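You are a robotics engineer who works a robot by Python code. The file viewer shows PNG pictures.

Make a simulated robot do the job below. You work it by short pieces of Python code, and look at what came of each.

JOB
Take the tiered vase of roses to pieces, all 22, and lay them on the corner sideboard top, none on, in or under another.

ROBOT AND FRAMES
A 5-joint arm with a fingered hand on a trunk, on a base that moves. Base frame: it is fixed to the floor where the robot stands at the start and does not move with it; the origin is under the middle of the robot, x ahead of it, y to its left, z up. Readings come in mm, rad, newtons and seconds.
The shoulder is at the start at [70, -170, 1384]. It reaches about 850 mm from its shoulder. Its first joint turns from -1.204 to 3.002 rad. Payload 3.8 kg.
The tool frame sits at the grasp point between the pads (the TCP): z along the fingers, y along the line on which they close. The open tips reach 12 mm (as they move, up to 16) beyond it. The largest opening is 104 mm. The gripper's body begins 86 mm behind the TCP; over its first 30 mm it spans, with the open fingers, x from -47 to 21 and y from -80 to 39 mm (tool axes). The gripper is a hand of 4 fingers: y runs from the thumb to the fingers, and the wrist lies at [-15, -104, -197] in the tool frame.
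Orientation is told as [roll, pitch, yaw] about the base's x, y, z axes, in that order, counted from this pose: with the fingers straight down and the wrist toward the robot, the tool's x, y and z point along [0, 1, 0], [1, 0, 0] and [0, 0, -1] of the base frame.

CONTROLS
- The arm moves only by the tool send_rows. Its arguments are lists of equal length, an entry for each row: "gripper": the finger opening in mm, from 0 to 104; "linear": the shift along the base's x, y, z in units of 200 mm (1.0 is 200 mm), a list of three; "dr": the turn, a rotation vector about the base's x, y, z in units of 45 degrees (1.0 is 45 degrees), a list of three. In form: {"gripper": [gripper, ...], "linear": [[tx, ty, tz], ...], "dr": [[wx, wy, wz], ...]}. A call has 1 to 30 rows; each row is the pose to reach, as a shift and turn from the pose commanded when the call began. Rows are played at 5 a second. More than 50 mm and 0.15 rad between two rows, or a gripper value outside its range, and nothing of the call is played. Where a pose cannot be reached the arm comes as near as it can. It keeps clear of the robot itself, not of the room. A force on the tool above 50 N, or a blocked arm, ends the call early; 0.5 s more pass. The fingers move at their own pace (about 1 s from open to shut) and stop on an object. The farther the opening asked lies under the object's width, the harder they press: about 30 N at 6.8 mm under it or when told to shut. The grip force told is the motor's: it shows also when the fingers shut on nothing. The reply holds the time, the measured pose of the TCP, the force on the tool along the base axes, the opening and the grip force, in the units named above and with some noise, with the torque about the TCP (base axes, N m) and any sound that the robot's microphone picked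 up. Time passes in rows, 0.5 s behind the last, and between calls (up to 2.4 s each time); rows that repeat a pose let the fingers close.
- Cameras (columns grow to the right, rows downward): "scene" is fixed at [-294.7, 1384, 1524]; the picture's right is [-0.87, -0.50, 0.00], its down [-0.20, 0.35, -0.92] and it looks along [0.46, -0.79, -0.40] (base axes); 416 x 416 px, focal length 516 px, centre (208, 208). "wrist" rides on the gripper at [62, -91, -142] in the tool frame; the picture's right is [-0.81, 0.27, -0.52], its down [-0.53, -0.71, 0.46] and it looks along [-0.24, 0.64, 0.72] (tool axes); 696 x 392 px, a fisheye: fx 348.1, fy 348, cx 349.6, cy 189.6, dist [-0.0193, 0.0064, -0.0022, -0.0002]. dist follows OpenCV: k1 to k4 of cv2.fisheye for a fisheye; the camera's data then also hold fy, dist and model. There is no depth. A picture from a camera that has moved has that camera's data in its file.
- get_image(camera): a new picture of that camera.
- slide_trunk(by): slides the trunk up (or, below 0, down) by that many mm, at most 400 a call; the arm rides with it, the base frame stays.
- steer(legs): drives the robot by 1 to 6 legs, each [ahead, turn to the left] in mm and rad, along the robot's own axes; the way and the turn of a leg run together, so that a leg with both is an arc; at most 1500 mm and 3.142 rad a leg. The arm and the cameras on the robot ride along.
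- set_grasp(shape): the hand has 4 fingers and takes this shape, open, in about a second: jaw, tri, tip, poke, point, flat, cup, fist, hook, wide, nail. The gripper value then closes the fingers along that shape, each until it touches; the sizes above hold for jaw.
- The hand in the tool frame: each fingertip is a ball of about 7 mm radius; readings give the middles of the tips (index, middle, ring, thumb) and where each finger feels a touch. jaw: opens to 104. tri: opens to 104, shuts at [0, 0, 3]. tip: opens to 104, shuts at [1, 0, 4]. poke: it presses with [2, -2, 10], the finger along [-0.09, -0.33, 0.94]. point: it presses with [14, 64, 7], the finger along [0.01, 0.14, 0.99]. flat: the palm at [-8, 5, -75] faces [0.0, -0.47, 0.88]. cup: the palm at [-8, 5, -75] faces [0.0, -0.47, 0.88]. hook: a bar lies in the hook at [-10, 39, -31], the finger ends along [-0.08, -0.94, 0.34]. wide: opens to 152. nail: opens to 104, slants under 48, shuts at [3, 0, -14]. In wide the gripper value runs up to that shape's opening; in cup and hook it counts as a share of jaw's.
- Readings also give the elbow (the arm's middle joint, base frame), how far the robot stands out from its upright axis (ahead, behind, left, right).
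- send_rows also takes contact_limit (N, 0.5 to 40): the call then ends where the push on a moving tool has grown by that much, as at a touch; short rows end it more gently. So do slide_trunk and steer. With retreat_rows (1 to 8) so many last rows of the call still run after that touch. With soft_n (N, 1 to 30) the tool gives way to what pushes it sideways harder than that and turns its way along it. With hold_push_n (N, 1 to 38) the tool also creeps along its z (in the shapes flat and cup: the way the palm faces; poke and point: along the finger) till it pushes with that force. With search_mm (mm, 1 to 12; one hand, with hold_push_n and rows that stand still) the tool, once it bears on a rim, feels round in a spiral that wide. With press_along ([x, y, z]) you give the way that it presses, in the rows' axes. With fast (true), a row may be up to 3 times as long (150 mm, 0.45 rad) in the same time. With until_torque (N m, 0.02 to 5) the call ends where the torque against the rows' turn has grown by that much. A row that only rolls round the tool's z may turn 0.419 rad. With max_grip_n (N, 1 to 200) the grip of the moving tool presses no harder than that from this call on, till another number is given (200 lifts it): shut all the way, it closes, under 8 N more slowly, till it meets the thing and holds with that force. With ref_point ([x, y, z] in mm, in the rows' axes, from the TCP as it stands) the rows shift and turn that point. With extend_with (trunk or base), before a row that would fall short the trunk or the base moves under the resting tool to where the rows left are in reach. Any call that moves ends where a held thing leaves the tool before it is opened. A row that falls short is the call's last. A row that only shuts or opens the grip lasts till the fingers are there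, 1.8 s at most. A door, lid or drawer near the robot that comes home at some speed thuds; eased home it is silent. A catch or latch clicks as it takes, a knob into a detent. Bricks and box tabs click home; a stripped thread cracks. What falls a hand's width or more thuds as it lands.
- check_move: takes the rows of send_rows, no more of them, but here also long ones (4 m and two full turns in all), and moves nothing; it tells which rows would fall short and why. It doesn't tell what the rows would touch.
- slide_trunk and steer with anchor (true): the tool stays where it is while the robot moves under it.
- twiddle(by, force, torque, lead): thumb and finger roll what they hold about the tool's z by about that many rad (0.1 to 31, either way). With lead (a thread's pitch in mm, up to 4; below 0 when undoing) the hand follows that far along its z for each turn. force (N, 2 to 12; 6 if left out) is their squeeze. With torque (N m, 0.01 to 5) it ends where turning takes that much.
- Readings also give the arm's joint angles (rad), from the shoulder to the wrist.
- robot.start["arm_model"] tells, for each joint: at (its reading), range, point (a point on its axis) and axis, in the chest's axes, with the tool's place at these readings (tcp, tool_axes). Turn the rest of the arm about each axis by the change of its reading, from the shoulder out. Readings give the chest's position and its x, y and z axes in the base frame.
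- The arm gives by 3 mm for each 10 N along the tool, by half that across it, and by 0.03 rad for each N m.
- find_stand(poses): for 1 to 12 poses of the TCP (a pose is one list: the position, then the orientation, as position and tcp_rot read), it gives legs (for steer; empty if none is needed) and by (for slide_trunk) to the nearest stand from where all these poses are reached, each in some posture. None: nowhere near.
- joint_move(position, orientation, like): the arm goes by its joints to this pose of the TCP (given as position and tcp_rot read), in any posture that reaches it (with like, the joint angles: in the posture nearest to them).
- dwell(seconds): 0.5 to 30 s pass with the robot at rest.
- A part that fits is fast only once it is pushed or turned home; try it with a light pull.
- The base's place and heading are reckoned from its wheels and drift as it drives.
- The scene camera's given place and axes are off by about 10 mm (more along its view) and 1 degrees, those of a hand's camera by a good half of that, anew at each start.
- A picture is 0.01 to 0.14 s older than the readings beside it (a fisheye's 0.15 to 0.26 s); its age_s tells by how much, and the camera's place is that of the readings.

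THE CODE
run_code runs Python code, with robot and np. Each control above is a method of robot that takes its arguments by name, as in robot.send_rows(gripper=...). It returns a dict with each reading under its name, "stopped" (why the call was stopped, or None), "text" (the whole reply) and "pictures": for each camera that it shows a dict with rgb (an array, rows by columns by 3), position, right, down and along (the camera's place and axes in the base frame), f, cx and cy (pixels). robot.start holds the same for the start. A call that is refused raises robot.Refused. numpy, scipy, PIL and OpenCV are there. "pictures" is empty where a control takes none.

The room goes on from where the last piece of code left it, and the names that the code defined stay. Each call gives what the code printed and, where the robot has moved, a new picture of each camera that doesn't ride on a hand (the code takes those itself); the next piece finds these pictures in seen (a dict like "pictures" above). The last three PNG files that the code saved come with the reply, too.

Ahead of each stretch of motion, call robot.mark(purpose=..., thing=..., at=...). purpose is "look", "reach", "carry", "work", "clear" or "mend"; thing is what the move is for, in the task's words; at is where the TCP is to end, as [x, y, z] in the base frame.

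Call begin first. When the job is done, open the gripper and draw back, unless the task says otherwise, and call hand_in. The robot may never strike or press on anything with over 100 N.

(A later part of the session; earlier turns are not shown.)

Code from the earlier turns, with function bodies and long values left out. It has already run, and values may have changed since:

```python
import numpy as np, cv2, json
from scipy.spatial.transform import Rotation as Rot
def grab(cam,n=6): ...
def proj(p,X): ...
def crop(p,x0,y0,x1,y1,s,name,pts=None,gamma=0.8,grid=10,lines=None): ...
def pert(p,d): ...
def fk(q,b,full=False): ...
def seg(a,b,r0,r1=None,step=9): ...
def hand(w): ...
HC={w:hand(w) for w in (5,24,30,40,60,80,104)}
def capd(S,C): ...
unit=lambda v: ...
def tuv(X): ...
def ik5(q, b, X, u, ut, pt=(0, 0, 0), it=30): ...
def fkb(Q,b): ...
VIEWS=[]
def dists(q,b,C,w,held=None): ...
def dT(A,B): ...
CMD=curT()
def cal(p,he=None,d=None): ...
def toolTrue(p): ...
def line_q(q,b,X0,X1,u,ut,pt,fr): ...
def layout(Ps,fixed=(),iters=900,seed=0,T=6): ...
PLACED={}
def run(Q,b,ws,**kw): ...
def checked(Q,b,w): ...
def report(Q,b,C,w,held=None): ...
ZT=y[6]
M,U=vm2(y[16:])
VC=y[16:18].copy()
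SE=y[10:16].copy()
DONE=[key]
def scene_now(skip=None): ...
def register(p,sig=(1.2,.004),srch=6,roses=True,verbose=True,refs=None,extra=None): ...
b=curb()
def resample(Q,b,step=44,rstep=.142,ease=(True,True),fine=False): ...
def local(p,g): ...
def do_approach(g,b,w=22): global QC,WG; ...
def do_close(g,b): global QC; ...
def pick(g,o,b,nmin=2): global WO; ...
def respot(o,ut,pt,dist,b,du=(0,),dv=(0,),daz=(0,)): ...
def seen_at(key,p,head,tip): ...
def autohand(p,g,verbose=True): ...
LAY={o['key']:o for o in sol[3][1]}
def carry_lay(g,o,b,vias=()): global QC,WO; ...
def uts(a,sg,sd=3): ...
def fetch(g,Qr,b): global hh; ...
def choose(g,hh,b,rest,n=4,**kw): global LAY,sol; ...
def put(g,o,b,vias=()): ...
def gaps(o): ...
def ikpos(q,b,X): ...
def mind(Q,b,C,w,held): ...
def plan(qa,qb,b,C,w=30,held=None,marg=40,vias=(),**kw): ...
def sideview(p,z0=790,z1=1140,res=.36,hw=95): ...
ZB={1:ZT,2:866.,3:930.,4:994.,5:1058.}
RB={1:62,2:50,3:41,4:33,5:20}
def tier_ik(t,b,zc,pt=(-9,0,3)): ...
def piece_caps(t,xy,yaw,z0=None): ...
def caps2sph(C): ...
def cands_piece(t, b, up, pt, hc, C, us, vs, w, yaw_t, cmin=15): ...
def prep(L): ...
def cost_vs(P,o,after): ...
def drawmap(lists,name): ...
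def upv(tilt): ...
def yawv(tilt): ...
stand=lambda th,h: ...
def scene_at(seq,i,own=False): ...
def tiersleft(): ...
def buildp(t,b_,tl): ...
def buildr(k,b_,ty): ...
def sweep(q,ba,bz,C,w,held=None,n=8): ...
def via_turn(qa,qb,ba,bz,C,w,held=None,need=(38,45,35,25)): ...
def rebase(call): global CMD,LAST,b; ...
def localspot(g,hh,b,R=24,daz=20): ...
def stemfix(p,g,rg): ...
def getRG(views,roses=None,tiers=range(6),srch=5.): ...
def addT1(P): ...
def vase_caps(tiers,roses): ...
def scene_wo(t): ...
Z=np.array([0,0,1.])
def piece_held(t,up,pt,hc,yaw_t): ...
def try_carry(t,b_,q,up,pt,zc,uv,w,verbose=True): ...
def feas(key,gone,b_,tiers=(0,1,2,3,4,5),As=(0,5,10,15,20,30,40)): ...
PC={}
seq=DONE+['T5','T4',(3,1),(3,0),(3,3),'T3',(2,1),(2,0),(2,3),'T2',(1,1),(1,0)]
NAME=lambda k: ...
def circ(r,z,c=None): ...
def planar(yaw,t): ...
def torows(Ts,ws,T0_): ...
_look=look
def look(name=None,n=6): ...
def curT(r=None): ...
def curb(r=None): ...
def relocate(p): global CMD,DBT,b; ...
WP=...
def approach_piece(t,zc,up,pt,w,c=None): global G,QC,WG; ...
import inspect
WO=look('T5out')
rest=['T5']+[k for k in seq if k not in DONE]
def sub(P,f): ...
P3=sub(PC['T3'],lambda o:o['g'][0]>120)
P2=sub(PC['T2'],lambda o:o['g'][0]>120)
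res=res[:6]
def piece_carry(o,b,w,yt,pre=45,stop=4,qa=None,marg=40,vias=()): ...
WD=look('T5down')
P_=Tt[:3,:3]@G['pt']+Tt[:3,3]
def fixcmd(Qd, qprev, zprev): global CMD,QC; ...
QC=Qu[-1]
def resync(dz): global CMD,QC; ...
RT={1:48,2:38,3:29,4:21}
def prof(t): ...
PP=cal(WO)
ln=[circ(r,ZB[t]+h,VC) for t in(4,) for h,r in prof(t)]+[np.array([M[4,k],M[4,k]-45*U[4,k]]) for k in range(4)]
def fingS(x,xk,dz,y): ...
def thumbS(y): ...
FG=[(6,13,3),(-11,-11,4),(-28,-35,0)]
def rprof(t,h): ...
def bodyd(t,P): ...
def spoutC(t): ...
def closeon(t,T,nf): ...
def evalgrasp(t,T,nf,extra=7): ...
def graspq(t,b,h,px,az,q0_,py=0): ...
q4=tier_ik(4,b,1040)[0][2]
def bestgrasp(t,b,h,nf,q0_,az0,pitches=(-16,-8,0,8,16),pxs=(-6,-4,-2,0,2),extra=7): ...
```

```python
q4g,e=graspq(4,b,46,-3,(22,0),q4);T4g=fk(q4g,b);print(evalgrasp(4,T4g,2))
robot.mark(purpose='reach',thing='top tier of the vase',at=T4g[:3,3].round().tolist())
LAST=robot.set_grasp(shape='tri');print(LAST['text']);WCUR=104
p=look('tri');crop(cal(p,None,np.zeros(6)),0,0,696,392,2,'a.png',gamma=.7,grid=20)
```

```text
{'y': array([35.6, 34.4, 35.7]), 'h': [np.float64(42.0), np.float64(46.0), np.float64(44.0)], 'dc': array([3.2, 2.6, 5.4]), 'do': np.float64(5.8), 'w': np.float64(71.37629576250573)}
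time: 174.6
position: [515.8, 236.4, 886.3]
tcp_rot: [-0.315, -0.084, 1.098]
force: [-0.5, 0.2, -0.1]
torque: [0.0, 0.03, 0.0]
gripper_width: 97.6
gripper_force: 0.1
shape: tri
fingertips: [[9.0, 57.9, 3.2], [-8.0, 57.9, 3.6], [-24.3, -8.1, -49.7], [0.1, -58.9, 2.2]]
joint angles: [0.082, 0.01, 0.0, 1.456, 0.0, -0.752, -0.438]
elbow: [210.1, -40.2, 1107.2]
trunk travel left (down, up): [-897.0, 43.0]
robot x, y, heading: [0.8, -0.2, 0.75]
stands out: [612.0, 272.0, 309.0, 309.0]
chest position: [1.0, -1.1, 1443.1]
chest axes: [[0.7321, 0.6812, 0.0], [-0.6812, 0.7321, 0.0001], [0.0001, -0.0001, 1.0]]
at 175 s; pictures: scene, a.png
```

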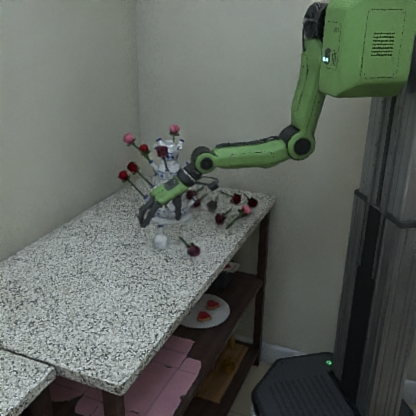

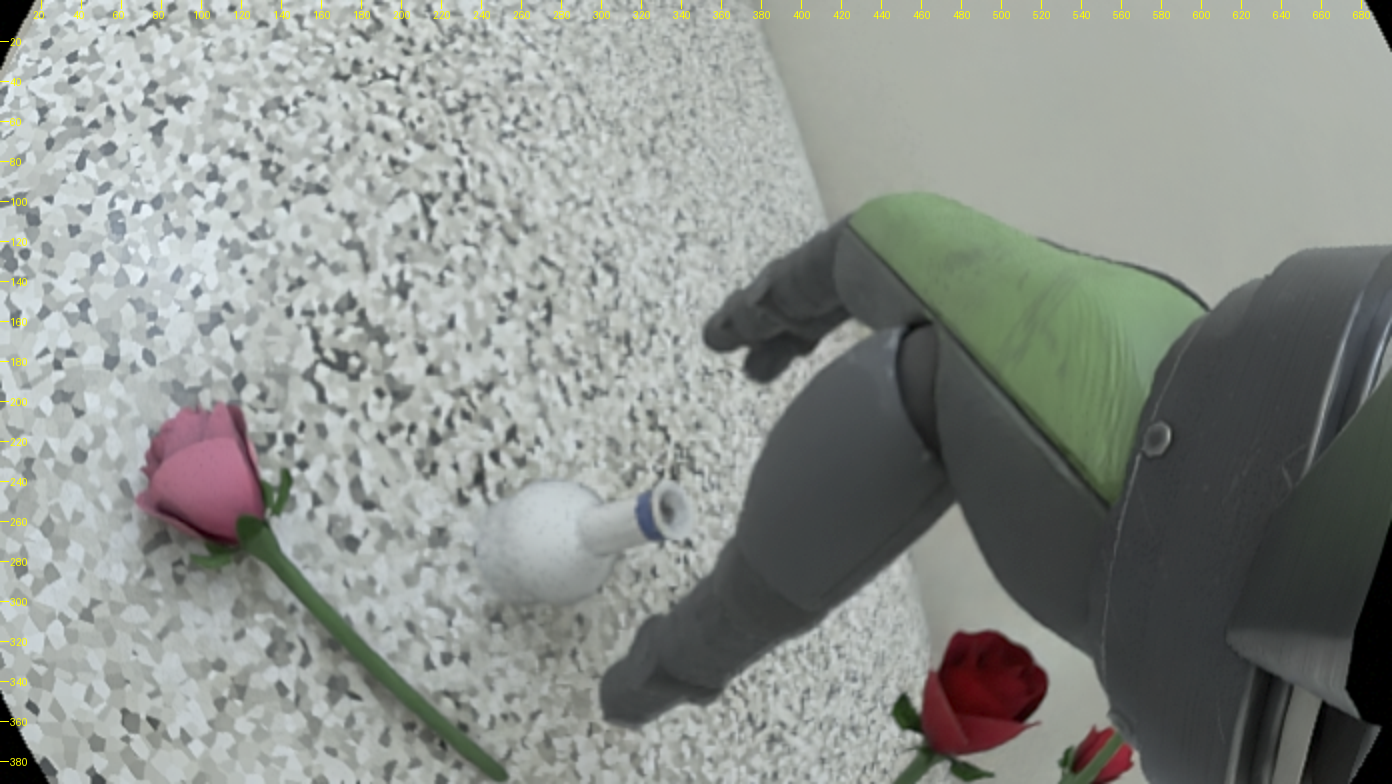

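```python
for v in VIEWS:
    if v['name']=='out':print(v['r'].get('touch'),v['r']['gripper_width'])
hand_jaw=hand;SHAPE='tri'
def hand(w):
    if SHAPE=='jaw':return hand_jaw(w)
    g=w/2+7;S=[]
    for x,xk,dz in((9,13,3),(-8,-11,4)):
        pip=(xk,36+0.5*(g-7),-32-0.12*(g-7));S+=[seg((x,g,dz),pip,7.5,10),seg(pip,(xk,36,-74),10,12)]
    S+=[seg((-24,-8,-50),(-30,18,-36),7.5,10),seg((-30,18,-36),(-35,36,-74),10,12)]
    S+=[seg((0,-g,2),(0,-24-.42*(g-7),-42),7.5,11),seg((0,-24-.42*(g-7),-42),(0,-22,-95),11,17)]
    nf=sum(len(a) for a in S)
    for x in(10,-11,-33):S.append(seg((x,34,-80),(x*.8-3,-40,-126),15,20))
    S+=[seg((-15,-55,-135),(-15,-104,-197),38,42),seg((62,-91,-142),(62,-100,-160),24),seg((55,-91,-145),(10,-75,-150),20)]
    return np.vstack(S),nf
HC.clear();FG=[(9,13,3),(-8,-11,4)]
for h in(44,48):bestgrasp(4,b,h,2,q4,25,pitches=(0,4,8),pxs=(-3,-1.5,0,1.5,3))
```

```text
[[15.7, 16.8, -34.3], [-10.2, 1.1, 3.2], None, [-1.3, -2.9, -0.2]] 0.7
[[6.9, 1.2, -12.7], [-10.8, 0.3, 5.4], None, [-0.4, -5.3, -0.2]] 0.0
[[6.2, 0.9, -0.3], [-11.1, 0.5, 2.9], [-26.3, -2.2, 4.3], [-0.7, -5.0, 0.9]] 1.5
[[6.3, -0.7, -1.1], [-11.4, 0.1, 3.8], [-25.2, -0.7, 7.1], [-1.4, -4.9, 1.5]] 0.0
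[[4.6, -0.6, 3.0], [-11.5, 0.9, 6.1], None, [-0.3, -5.6, 3.8]] 0.0
[[6.7, 0.2, 4.8], [-10.2, -0.7, 2.6], [-27.5, -3.6, -1.5], [0.1, -5.3, 3.1]] 0.7
[[6.5, 3.3, 4.7], [-10.4, 1.2, 6.6], None, [-0.3, -2.5, 6.6]] 0.0
[[6.2, 1.4, 2.1], [-10.2, 1.7, 5.2], None, [0.1, -3.9, 3.1]] 2.6
44 0 3.4 -3 21 -19.0 [35.7 35.8 36.2] [38. 42. 42.] [3.4 4.4 4.2] 4.8 72
44 4 3.6 -3 21 -17.0 [34.6 35.2 37. ] [42. 46. 40.] [3.6 4.6 4.1] 4.8 74
44 8 3.8 -1.5 23 -16.0 [34.3 34.6 37.9] [44. 48. 38.] [3.8 4.9 6.8] 7.2 76
48 0 3.7 -3 19 -18.0 [34.4 34.7 35.1] [42. 46. 46.] [5.1 3.7 4.7] 5.2 70
48 4 4.2 -3 19 -16.0 [33.4 34.1 35.8] [46. 48. 44.] [5.  4.2 4.4] 5.1 72
48 8 4.7 0 25 -18.0 [33.6 32.5 36.6] [48. 52. 42.] [ 4.7  5.6 10. ] 7.2 73
at 175 s; pictures: none, as the robot has not moved
```

```python
def tier_setup(t,b,h,px,az,pitch,q0_,pre=52):
    q,e=graspq(t,b,h,px,(az,pitch),q0_);assert e<.3;T=fk(q,b);r=evalgrasp(t,T,2);print(r)
    up=T[:3,:3].T@Z;pt=np.array([px,0,3.]);yt=T[:3,:3].T@np.r_[unit(M[t,0][:2]-VC),0]
    qp,e=ik5(q,b,np.r_[VC,ZB[t]+h+pre],Z,up,pt);Tp=fk(qp,b)
    print('yaw change over the descent',np.degrees(Rot.from_matrix(Tp[:3,:3]@T[:3,:3].T).as_rotvec()).round(1),e,'clear at grasp',dists(q,b,scene_wo(t),int(r['w']))[1].round(),'pre',dists(qp,b,scene_now(),int(r['w']))[1].round())
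    return dict(t=t,h=h,q=q,qp=qp,up=up,pt=pt,yt=yt,w=int(round(r['w'])))
g4=tier_setup(4,b,46,-2,21,2,q4)
L4=cands_piece(4,b,g4['up'],g4['pt'],46,np.vstack([scene_wo(4)]),np.arange(100,420,10),np.arange(480,900,10),80,g4['yt'],cmin=18)
print(len(L4));drawmap([('T4',L4),('now',list(PLACED.values())+[LAY[k] for k in seq if k not in DONE])],'m.png')
Q=plan(QC,g4['qp'],b,scene_now(),w=g4['w']);Qr=resample(Q,b,fine=True);report(Qr,b,scene_now(),g4['w']);report(Qr[:5],b,scene_now(),100)
print(np.c_[tuv(fkb(Qr,b)[1]),fkb(Qr,b)[1][:,2]-ZT].round().astype(int).tolist(),checked(Qr,b,72))
```

```text
{'y': array([34.8, 34.7, 36. ]), 'h': [np.float64(42.0), np.float64(46.0), np.float64(44.0)], 'dc': array([4.6, 3.9, 5.8]), 'do': np.float64(6.4), 'w': np.float64(71.92213810376849)}
yaw change over the descent [-0.   0.  -5.1] 3.741208805224687e-06 clear at grasp [ 33. 229. 123. 138.] pre [ 27. 281. 132. 142.]
95
n 13 obj [39, 40, 49, 43, 40, 40, 40, 44, 61, 43, 32, 28, 27] min obj/table/wall/self [ 27.  94. 132.  28.]
n 5 obj [40, 42, 51, 43, 40] min obj/table/wall/self [ 39.  92. 235.  28.]
[[197, 562, 107], [196, 560, 147], [196, 555, 187], [198, 546, 226], [201, 532, 264], [207, 511, 298], [220, 481, 320], [237, 446, 330], [254, 410, 331], [269, 374, 319], [276, 354, 304], [278, 347, 295], [278, 345, 293]] True
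at 175 s; pictures: scene, m.png
```

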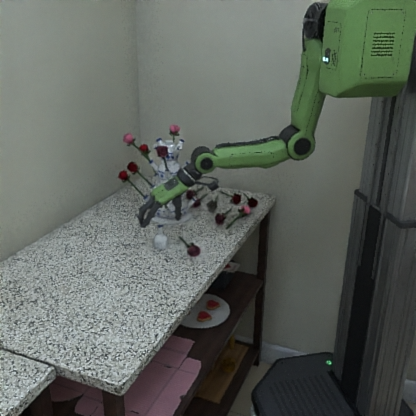

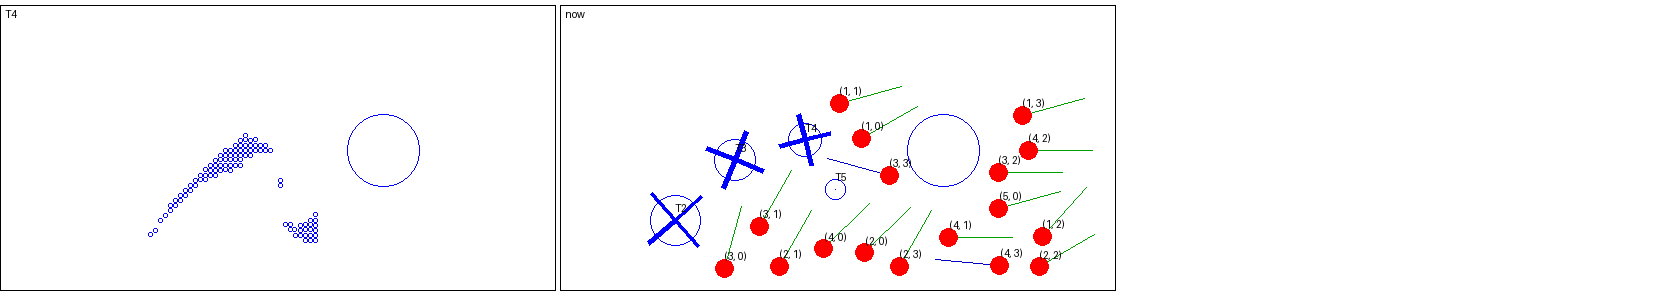

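```python
def tier_reach(g,Qr,b,name):
    global QC,WP
    robot.mark(purpose='reach',thing=name,at=fk(g['q'],b)[:3,3].round().tolist())
    run(Qr,b,np.interp(range(len(Qr)),[-1,5],[WCUR,g['w']]));QC=Qr[-1]
    WP=look('preT%d'%g['t']);register(WP);print('true-cmd',dT(toolTrue(WP),CMD));tierview(WP,g['t'])
def tierview(p,t,name='a.png',dz=0):
    q=cal(p);c=proj(q,np.r_[VC,ZB[t]+45+dz])[0].astype(int);x0=max(0,c[0]-130);y0=min(max(0,c[1]-110),392-210)
    crop(q,x0,y0,x0+270,y0+210,5,name,gamma=1.1,grid=20,lines=[circ(RT[t],ZB[t]+64+dz,VC),circ(RB[t],ZB[t]+24+dz,VC)],pts={k:M[t,k]+[0,0,dz] for k in range(4)})
tier_reach(g4,Qr,b,'top tier of the vase');print(LAST['fingertips'])
```

```text
pos [622.9, 33.0, 1093.4] err [-1.2 -2.  -0.8] [-0.003 -0.002 -0.004] F [-0.3, -0.7, -0.1] w 74.5 0.0 chest 1443.1 t 177.9
["joints allow a turn about the tool's z of: [0.0, 0.0]"]
reg d [ 1.2  2.3 -0.5] [ 0.001 -0.001 -0.002] table 389 0.11 {'31': (13, -0.5, 0.1), '30': (9, 0.8, 1.0), '21': (12, -0.0, 0.0), '20': (14, 0.2, 0.6), '11': (13, 0.4, 0.3), '10': (14, -0.6, -0.1)}
true-cmd (array([-0.8,  0.7,  0.7]), array([-0.001, -0.003, -0.005]))
[[8.3, 42.5, 3.7], [-8.6, 42.1, 4.6], [-25.0, -7.5, -55.4], [-0.3, -42.6, 4.3]]
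at 178 s; pictures: scene, a.png
```

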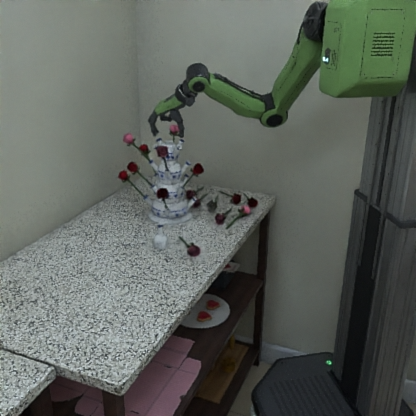

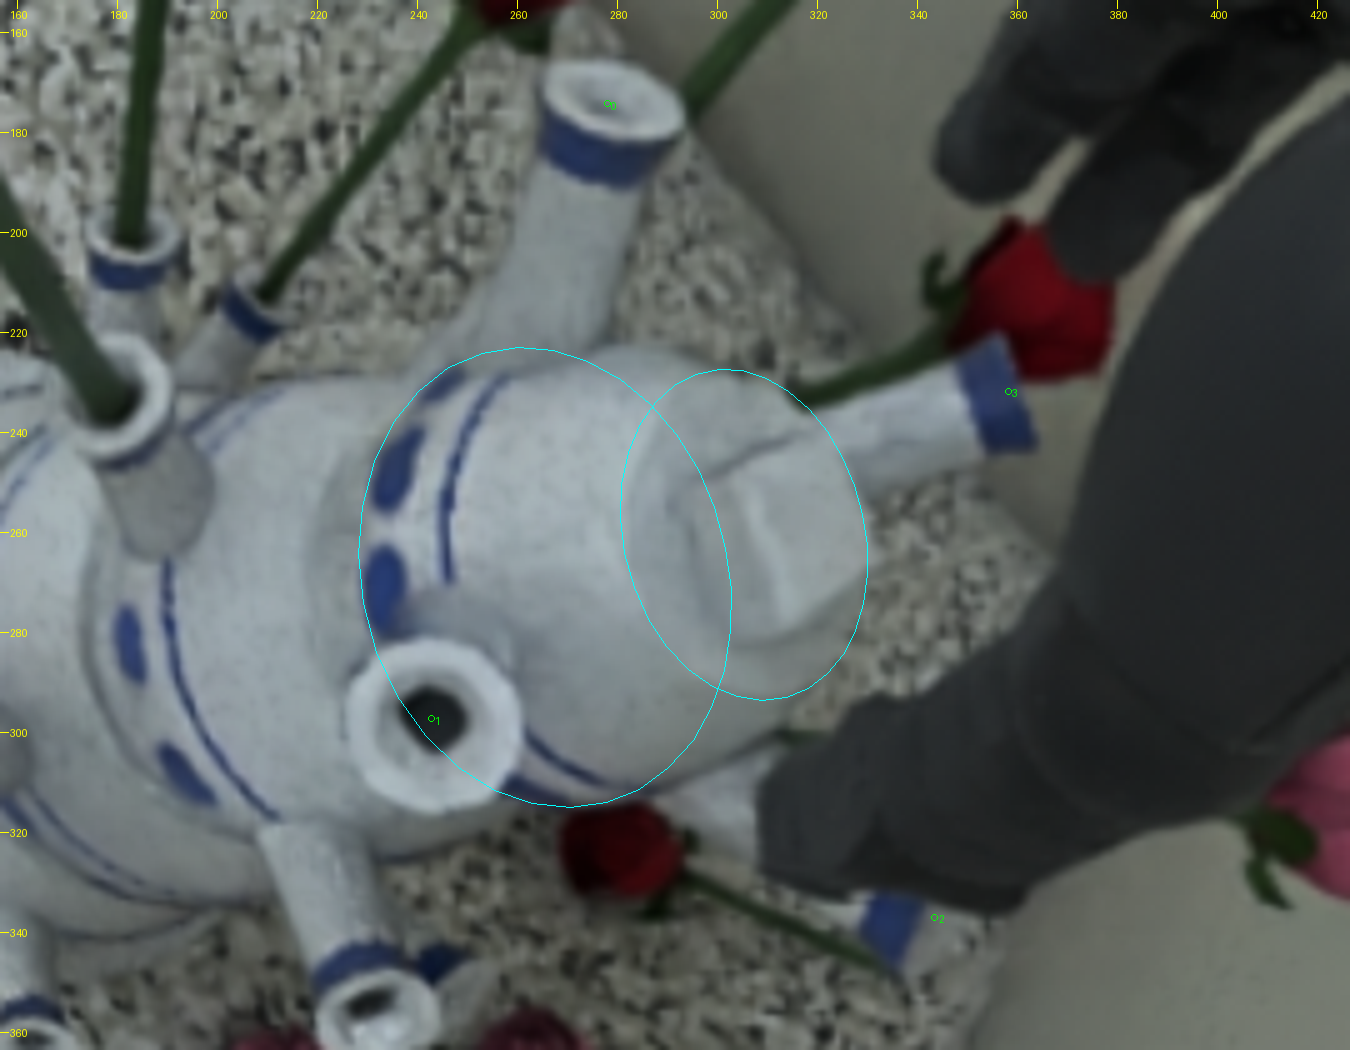

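```python
err=approach_piece(4,ZB[4]+46,g4['up'],g4['pt'],g4['w']);G['yt']=g4['yt']
print(evalgrasp(4,toolTrue(WG),2),LAST['fingertips']);tierview(WG,4)
```

```text
n 6 obj [56, 52, 42, 36, 33, 32] min obj/table/wall/self [ 32. 228. 124. 138.]
pos [623.0, 34.2, 1040.5] err [-1.7 -0.1 -1. ] [-0.004  0.001 -0.001] F [-0.3, 0.5, 0.0] w 74.5 0.1 chest 1443.1 t 179.5
["joints allow a turn about the tool's z of: [0.0, 0.0]"]
reg d [-0.5  1.   0.1] [ 0.    -0.001 -0.001] table 332 0.15 {'31': (13, -0.8, 0.8), '30': (6, 1.0, 1.0), '33': (8, 2.4, 0.8), '21': (11, 0.4, 0.3), '20': (13, 0.1, 0.4), '11': (14, 0.3, 0.4), '10': (14, -0.7, -0.4)}
off [-1.1 -1.  -0.2] None
{'y': array([33.7, 34.1, 37. ]), 'h': [np.float64(42.0), np.float64(46.0), np.float64(42.0)], 'dc': array([4.1, 4.5, 4.4]), 'do': np.float64(4.9), 'w': np.float64(73.9457110307606)} [[8.3, 42.5, 3.7], [-8.6, 42.1, 4.6], [-25.0, -7.5, -55.4], [-0.3, -42.6, 4.3]]
at 179 s; pictures: scene, a.png
```

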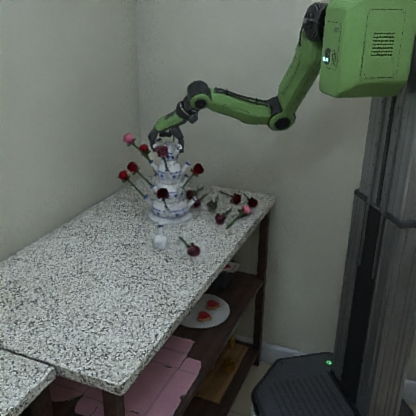

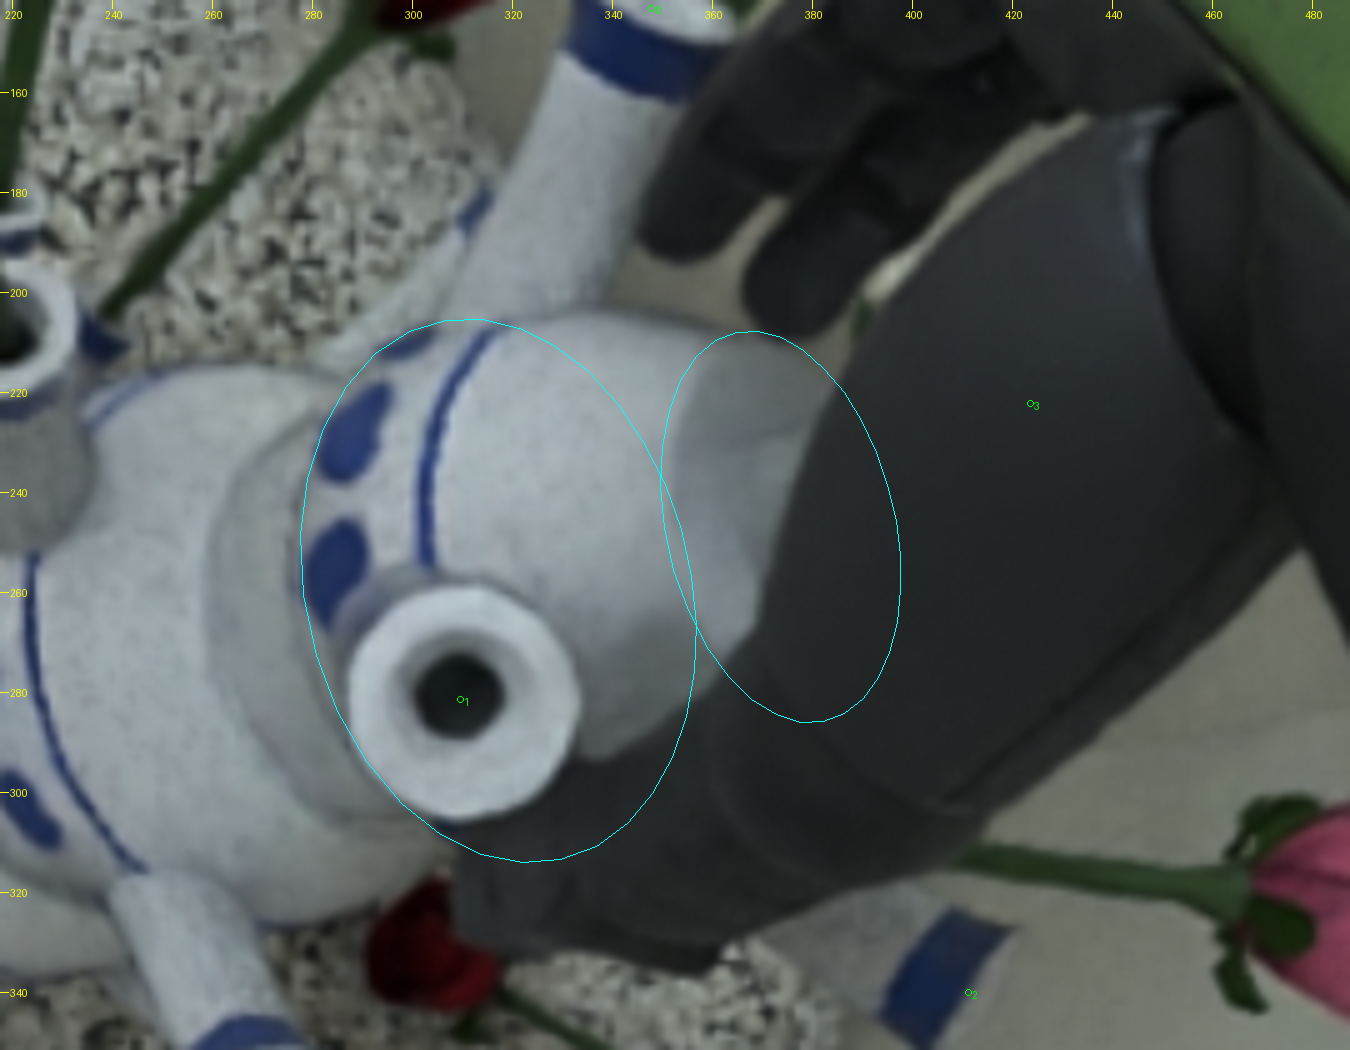

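```python
run([QC,QC],b,[56,44],max_grip_n=12);print(LAST['fingertips'])
Tt=toolTrue(WG)
for x in LAST['touch']:
    if x is not None:W_=Tt[:3,:3]@x+Tt[:3,3];print('r %.1f h %.1f az %.0f'%(np.linalg.norm(W_[:2]-VC),W_[2]-ZB[4],np.degrees(np.arctan2(*(W_[:2]-VC)[::-1]))))
WH=look('T4closed');WH['d']=WG['d'].copy();register(WH);tierview(WH,4)
```

```text
pos [622.5, 33.8, 1040.2] err [-2.2 -0.5 -1.3] [-0.005  0.002 -0.001] F [-1.4, 0.5, -0.8] w 50.3 12.0 chest 1443.1 t 181.4
['mean force: [-1.1, -0.25, 0.1]', 'touch: [[7.0, 27.5, 5.0], [-8.3, 27.6, 3.4], -, [-1.5, -28.4, 4.6]]', "joints allow a turn about the tool's z of: [0.0, 0.0]"]
[[8.9, 32.0, 3.8], [-8.0, 31.8, 2.7], [-24.7, -7.6, -61.6], [-0.4, -32.5, 2.6]]
r 30.0 h 41.6 az 38
r 29.0 h 48.0 az 10
r 27.4 h 42.9 az -162
reg d [-2.1  0.6 -0.7] [ 0.002 -0.005 -0.001] table 348 0.13 {'31': (12, 0.0, 1.7), '30': (6, 0.3, 0.5), '33': (7, 0.4, -0.1), '21': (11, 0.6, 0.0), '20': (13, 0.0, 0.6), '11': (14, -0.5, -0.5), '10': (14, -0.3, -0.3)}
at 181 s; pictures: scene, a.png
```

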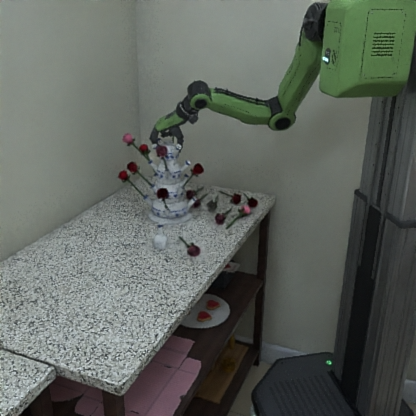

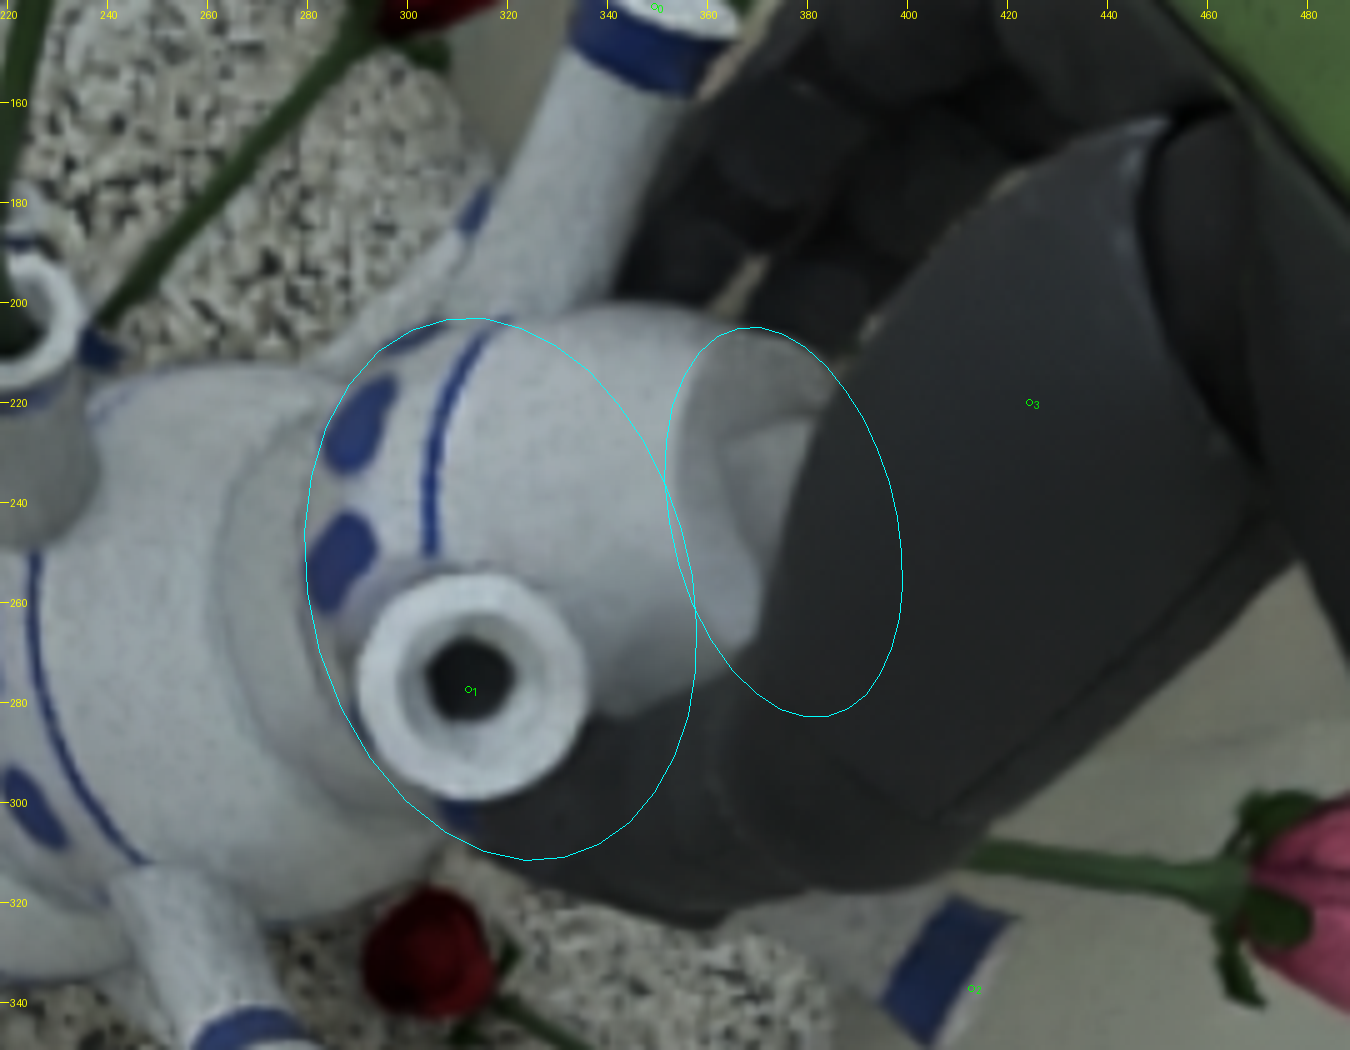

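```python
def tier_lift(name,at,w,L=40):
    global QC,WO
    t=G['t'];Ql=line_q(QC,b,G['X'],G['X']+[0,0,L],Z,G['upE'],G['ptE'],np.array([3,9,17,28,L])/L if L<=40 else np.array([3,9,17,28,(28+L)/2+1,L])/L)
    report(Ql,b,scene_wo(t),int(LAST['gripper_width']));assert checked(Ql,b,w)
    robot.mark(purpose='carry',thing=name,at=np.round(at).tolist())
    run(Ql,b,w);QC=Ql[-1];print(LAST['fingertips'])
    WO=look('T%dout'%t);WO['d']=WG['d'].copy();register(WO);tierview(WO,t,dz=L)
tier_lift('top tier of the vase',LAY['T4']['X'],40)
S=grab('scene');Sc=pert(S,SE);c0=proj(Sc,np.r_[VC,1040])[0].astype(int)
crop(Sc,c0[0]-40,c0[1]-40,c0[0]+40,c0[1]+40,12,'b.png',gamma=.8)
```

```text
n 5 obj [38, 44, 51, 57, 61] min obj/table/wall/self [ 38. 231. 124. 138.]
pos [623.7, 33.7, 1081.5] err [-1.2 -0.7  0. ] [ 0.002 -0.003 -0.004] F [0.3, -0.1, -2.5] w 50.1 11.7 chest 1443.1 t 182.8
['touch: [[6.7, 28.3, 5.4], [-7.8, 27.5, 3.9], -, [0.1, -27.4, 4.6]]', "joints allow a turn about the tool's z of: [0.0, 0.0]"]
[[8.9, 32.0, 3.8], [-8.0, 31.8, 2.7], [-25.0, -3.8, -67.0], [-0.4, -32.5, 2.6]]
reg d [-3.2  1.1 -3.5] [ 0.004 -0.006  0.006] table 383 0.13 {'31': (13, 0.3, 1.0), '30': (6, 0.4, 0.7), '21': (12, 0.5, 0.5), '20': (14, 0.3, 0.7), '11': (13, -0.3, -0.1), '10': (14, -0.3, -0.1)}
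at 183 s; pictures: scene, a.png, b.png
```

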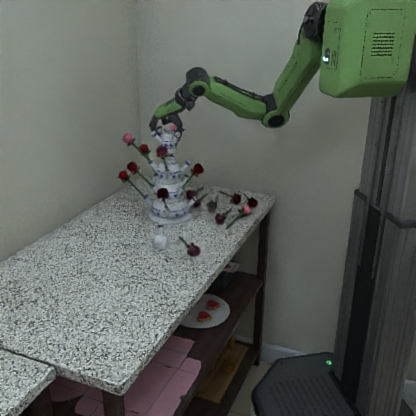

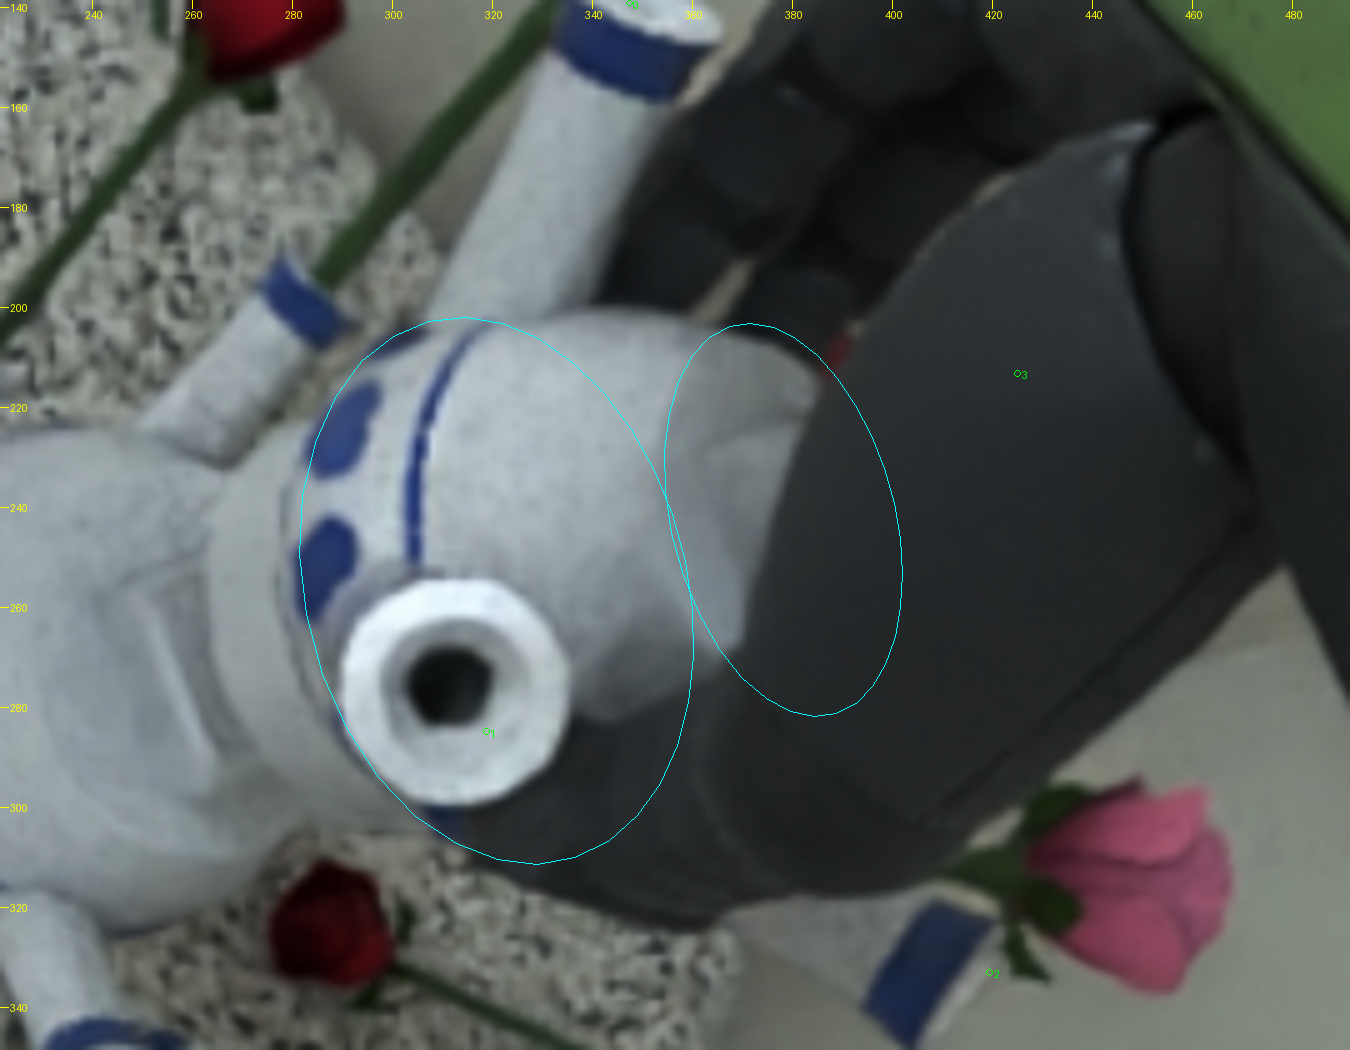

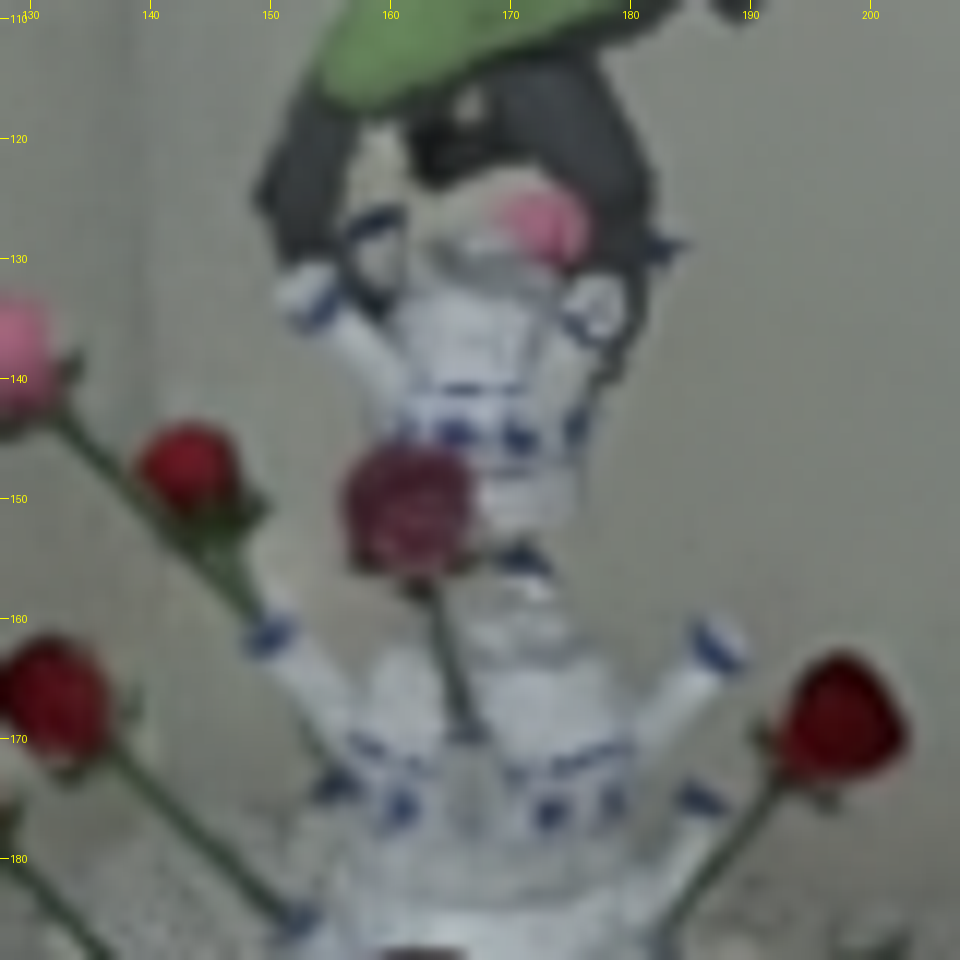

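```python
DONE.append('T4')
def relayout(first,Lf,n=8,filt={}):
    global res,rest
    rest=[first]+[k for k in seq if k not in DONE and k!=first];Pf=prep(Lf);addT1(Pf)
    Ps=[Pf]+[filt.get(k,PC[k]) for k in rest[1:]]
    res=[layout(Ps,list(PLACED.values()),iters=1200,seed=s_) for s_ in range(n)];res.sort(key=lambda x:x[0]);res=[(t_,[dict(o,key=k) for k,o in zip(rest,Ls)]) for t_,Ls in res[:6]]
    drawmap([(round(t_,1),list(PLACED.values())+Ls) for t_,Ls in res],'m.png');print([(round(t_,1),Ls[0]['g'].round().tolist(),round(Ls[0]['c']),Ls[0]['q'].round(2).tolist()) for t_,Ls in res])
L4=cands_piece(4,b,g4['up'],g4['pt'],46,scene_now(),np.arange(150,420,10),np.arange(560,900,10),76,g4['yt'],cmin=20)
relayout('T4',L4,10,{'T3':P3,'T2':P2})
```

```text
[(np.float64(26.9), [250.0, 640.0, 118.0], 23, [0.46, -0.05, 0.79, -0.51, -0.54]), (np.float64(30.1), [270.0, 670.0, 119.0], 47, [0.69, -0.06, 0.37, -0.32, -0.55]), (np.float64(30.1), [270.0, 670.0, 119.0], 47, [0.69, -0.06, 0.37, -0.32, -0.55]), (np.float64(48.3), [230.0, 710.0, 125.0], 37, [0.65, -0.13, 0.44, -0.35, -0.64]), (np.float64(51.0), [230.0, 710.0, 125.0], 37, [0.65, -0.13, 0.44, -0.35, -0.64]), (np.float64(53.6), [300.0, 630.0, 114.0], 32, [0.69, 0.0, 0.37, -0.32, -0.48])]
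at 183 s; pictures: m.png
```

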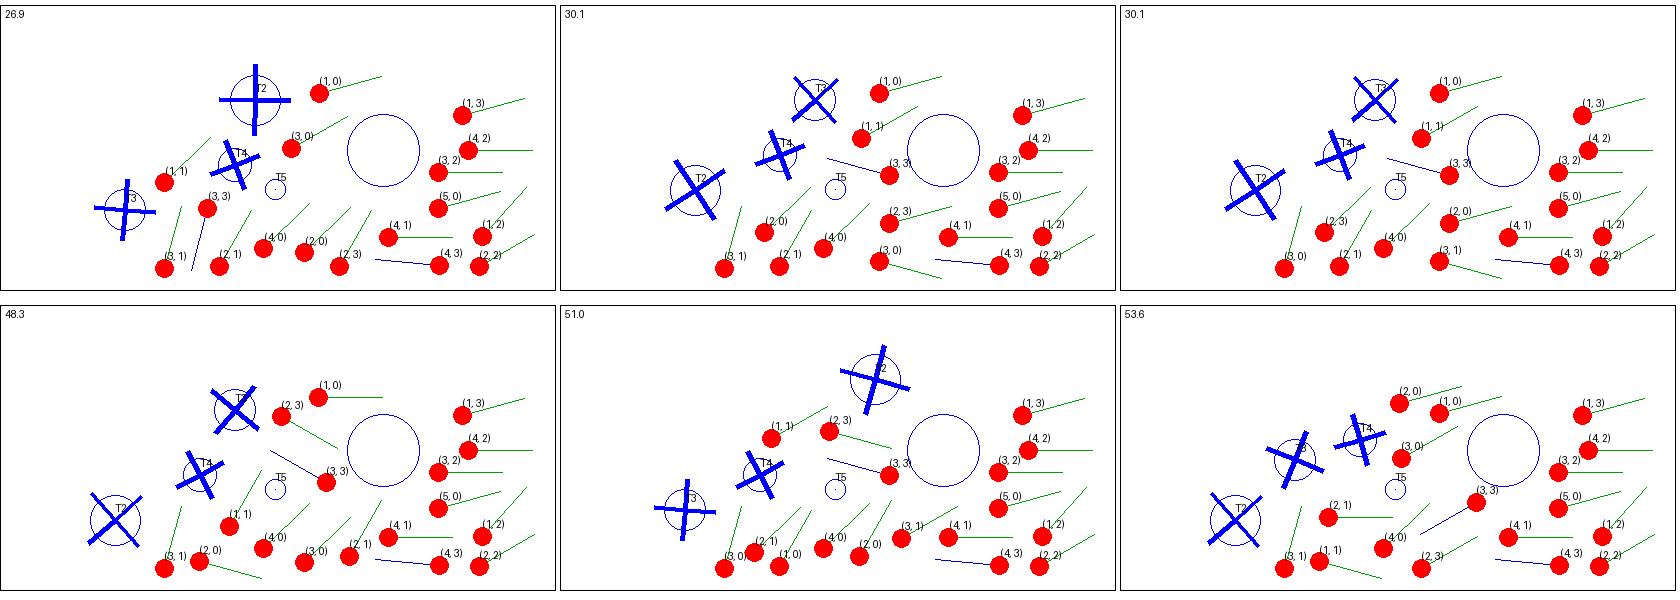

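```python
for o in res[1][1]:LAY[o['key']]=o
o=[x for x in L4 if tuple(x['g'][:2])==(260,660)][0];print(o['q'],o['c'],gaps(o));LAY['T4']=o
Qr,m,qf=piece_carry(o,b,50,G['yt']);print(checked(Qr,b,40));print(Qr.round(2))
```

```text
[ 0.57  -0.057  0.602 -0.431 -0.555] 35.07514066830235 [52, 46]
max tilt 0.3
n 15 obj [35, 43, 38, 38, 38, 39, 45, 51, 56, 65, 61, 64, 64, 62, 60] min obj/table/wall/self [ 35.  -6. 146.  25.]
[[287, 360, 288], [302, 393, 302], [316, 427, 314], [324, 464, 320], [324, 502, 316], [321, 536, 298], [315, 562, 270], [309, 584, 239], [301, 604, 207], [292, 622, 174], [280, 639, 141], [266, 654, 108], [259, 661, 76], [259, 661, 58], [259, 661, 51]]
True
[[ 0.2   0.53  1.93 -1.6   0.34]
 [ 0.29  0.46  1.88 -1.59  0.21]
 [ 0.38  0.4   1.82 -1.57  0.08]
 [ 0.45  0.32  1.76 -1.53 -0.04]
 [ 0.48  0.25  1.7  -1.48 -0.15]
 [ 0.49  0.18  1.63 -1.4  -0.24]
 [ 0.49  0.13  1.55 -1.3  -0.31]
 [ 0.47  0.08  1.46 -1.2  -0.37]
 [ 0.47  0.05  1.36 -1.09 -0.42]
 [ 0.46  0.01  1.25 -0.97 -0.47]
 [ 0.47 -0.02  1.12 -0.85 -0.51]
 [ 0.48 -0.05  0.99 -0.73 -0.54]
 [ 0.51 -0.06  0.82 -0.59 -0.56]
 [ 0.55 -0.06  0.68 -0.49 -0.56]
 [ 0.57 -0.06  0.62 -0.45 -0.55]]
at 183 s; pictures: scene
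```

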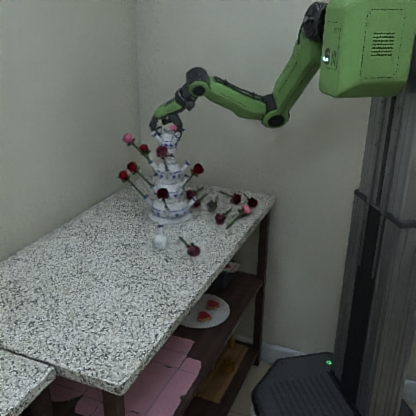

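```python
def piece_down(Qr,qf,name,w,lim=3.,depth=8):
    global QC,WD,P_,CMD
    robot.mark(purpose='carry',thing=name,at=fk(qf,b)[:3,3].round().tolist())
    run(Qr,b,w);QC=Qr[-1]
    if LAST['stopped']:return False
    WD=look('T%ddown'%G['t']);WD['d']=np.zeros(6);register(WD,roses=False)
    Tt=toolTrue(WD);P_=Tt[:3,:3]@G['pt']+Tt[:3,3];gap=P_[2]-ZT-G['hc'];print('true pt',tuv(P_),'gap',gap.round(1),'lean',np.degrees(np.arccos((Tt[:3,:3]@G['up'])[2])).round(1))
    if sum(x is not None for x in (LAST.get('touch') or []))<2:print('touch?');return False
    X0=CMD[:3,:3]@G['ptE']+CMD[:3,3];Tp=CMD.copy();qp=QC.copy()
    Qd=line_q(QC,b,X0,X0-[0,0,depth],Z,G['upE'],G['ptE'],[.35,.6,.8,1]);run(Qd,b,w,contact_limit=lim)
    if LAST['stopped']:
        dz=np.clip(Tp[2,3]-curT()[2,3],0,depth);QC=ik5(qp,b,X0-[0,0,dz],Z,G['upE'],G['ptE'])[0];CMD=fk(QC,b)
    else:QC=Qd[-1]
    return bool(LAST['stopped'])
import io,contextlib
def quiet(f,*a,**k):
    s_=io.StringIO()
    with contextlib.redirect_stdout(s_):r=f(*a,**k)
    print('\n'.join(l for l in s_.getvalue().split('\n') if l.split(':')[0].replace('STOP ','') not in('time','position','tcp_rot','force','torque','gripper_width','gripper_force','shape','fingertips','touch','joint angles','elbow',"joints allow a turn about the tool's z of",'trunk travel left (down, up)','robot x, y, heading','stands out','chest position','chest axes')));return r
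ok=quiet(piece_down,Qr,qf,'top tier of the vase',40);print(ok)
WH=look('T4set');crop(cal(WH,None,WD['d']),180,100,500,392,4,'a.png',gamma=.9,grid=20,lines=[circ(29,ZT,P_[:2])])
```

```text
pos [561.0, 343.5, 852.8] err [-2.7 -2.4 -0.3] [-0.005  0.002  0.003] F [-0.6, -0.1, -1.6] w 49.2 11.8 chest 1443.1 t 186.3
['touch: [[7.2, 27.0, 5.4], [-7.7, 28.4, 4.0], -, [0.1, -27.6, 3.9]]', "joints allow a turn about the tool's z of: [0.0, 0.0]"]
reg d [1.  0.9 0.5] [ 0.001 -0.002 -0.   ] table 455 0.14 {}
true pt [[261.264 660.38 ]] gap 4.8 lean 0.3
stopped in row 4: the force on the tool changed by as much as was asked; the commanded pose now lies on the row's line, as far along as the tool got
pos [562.2, 344.0, 849.9] err [-1.5 -1.9  4.8] [-0.005  0.002  0.004] F [-0.2, -0.2, -1.2] w 49.2 11.9 chest 1443.1 t 187.5
['touch: [[6.8, 27.6, 4.5], [-7.6, 27.9, 3.5], -, [-0.8, -26.6, 4.4]]', "joints allow a turn about the tool's z of: [0.0, 0.0]", "stopped in row 4: the force on the tool changed by as much as was asked; the commanded pose now lies on the row's line, as far along as the tool got"]

True
at 188 s; pictures: scene, a.png
```

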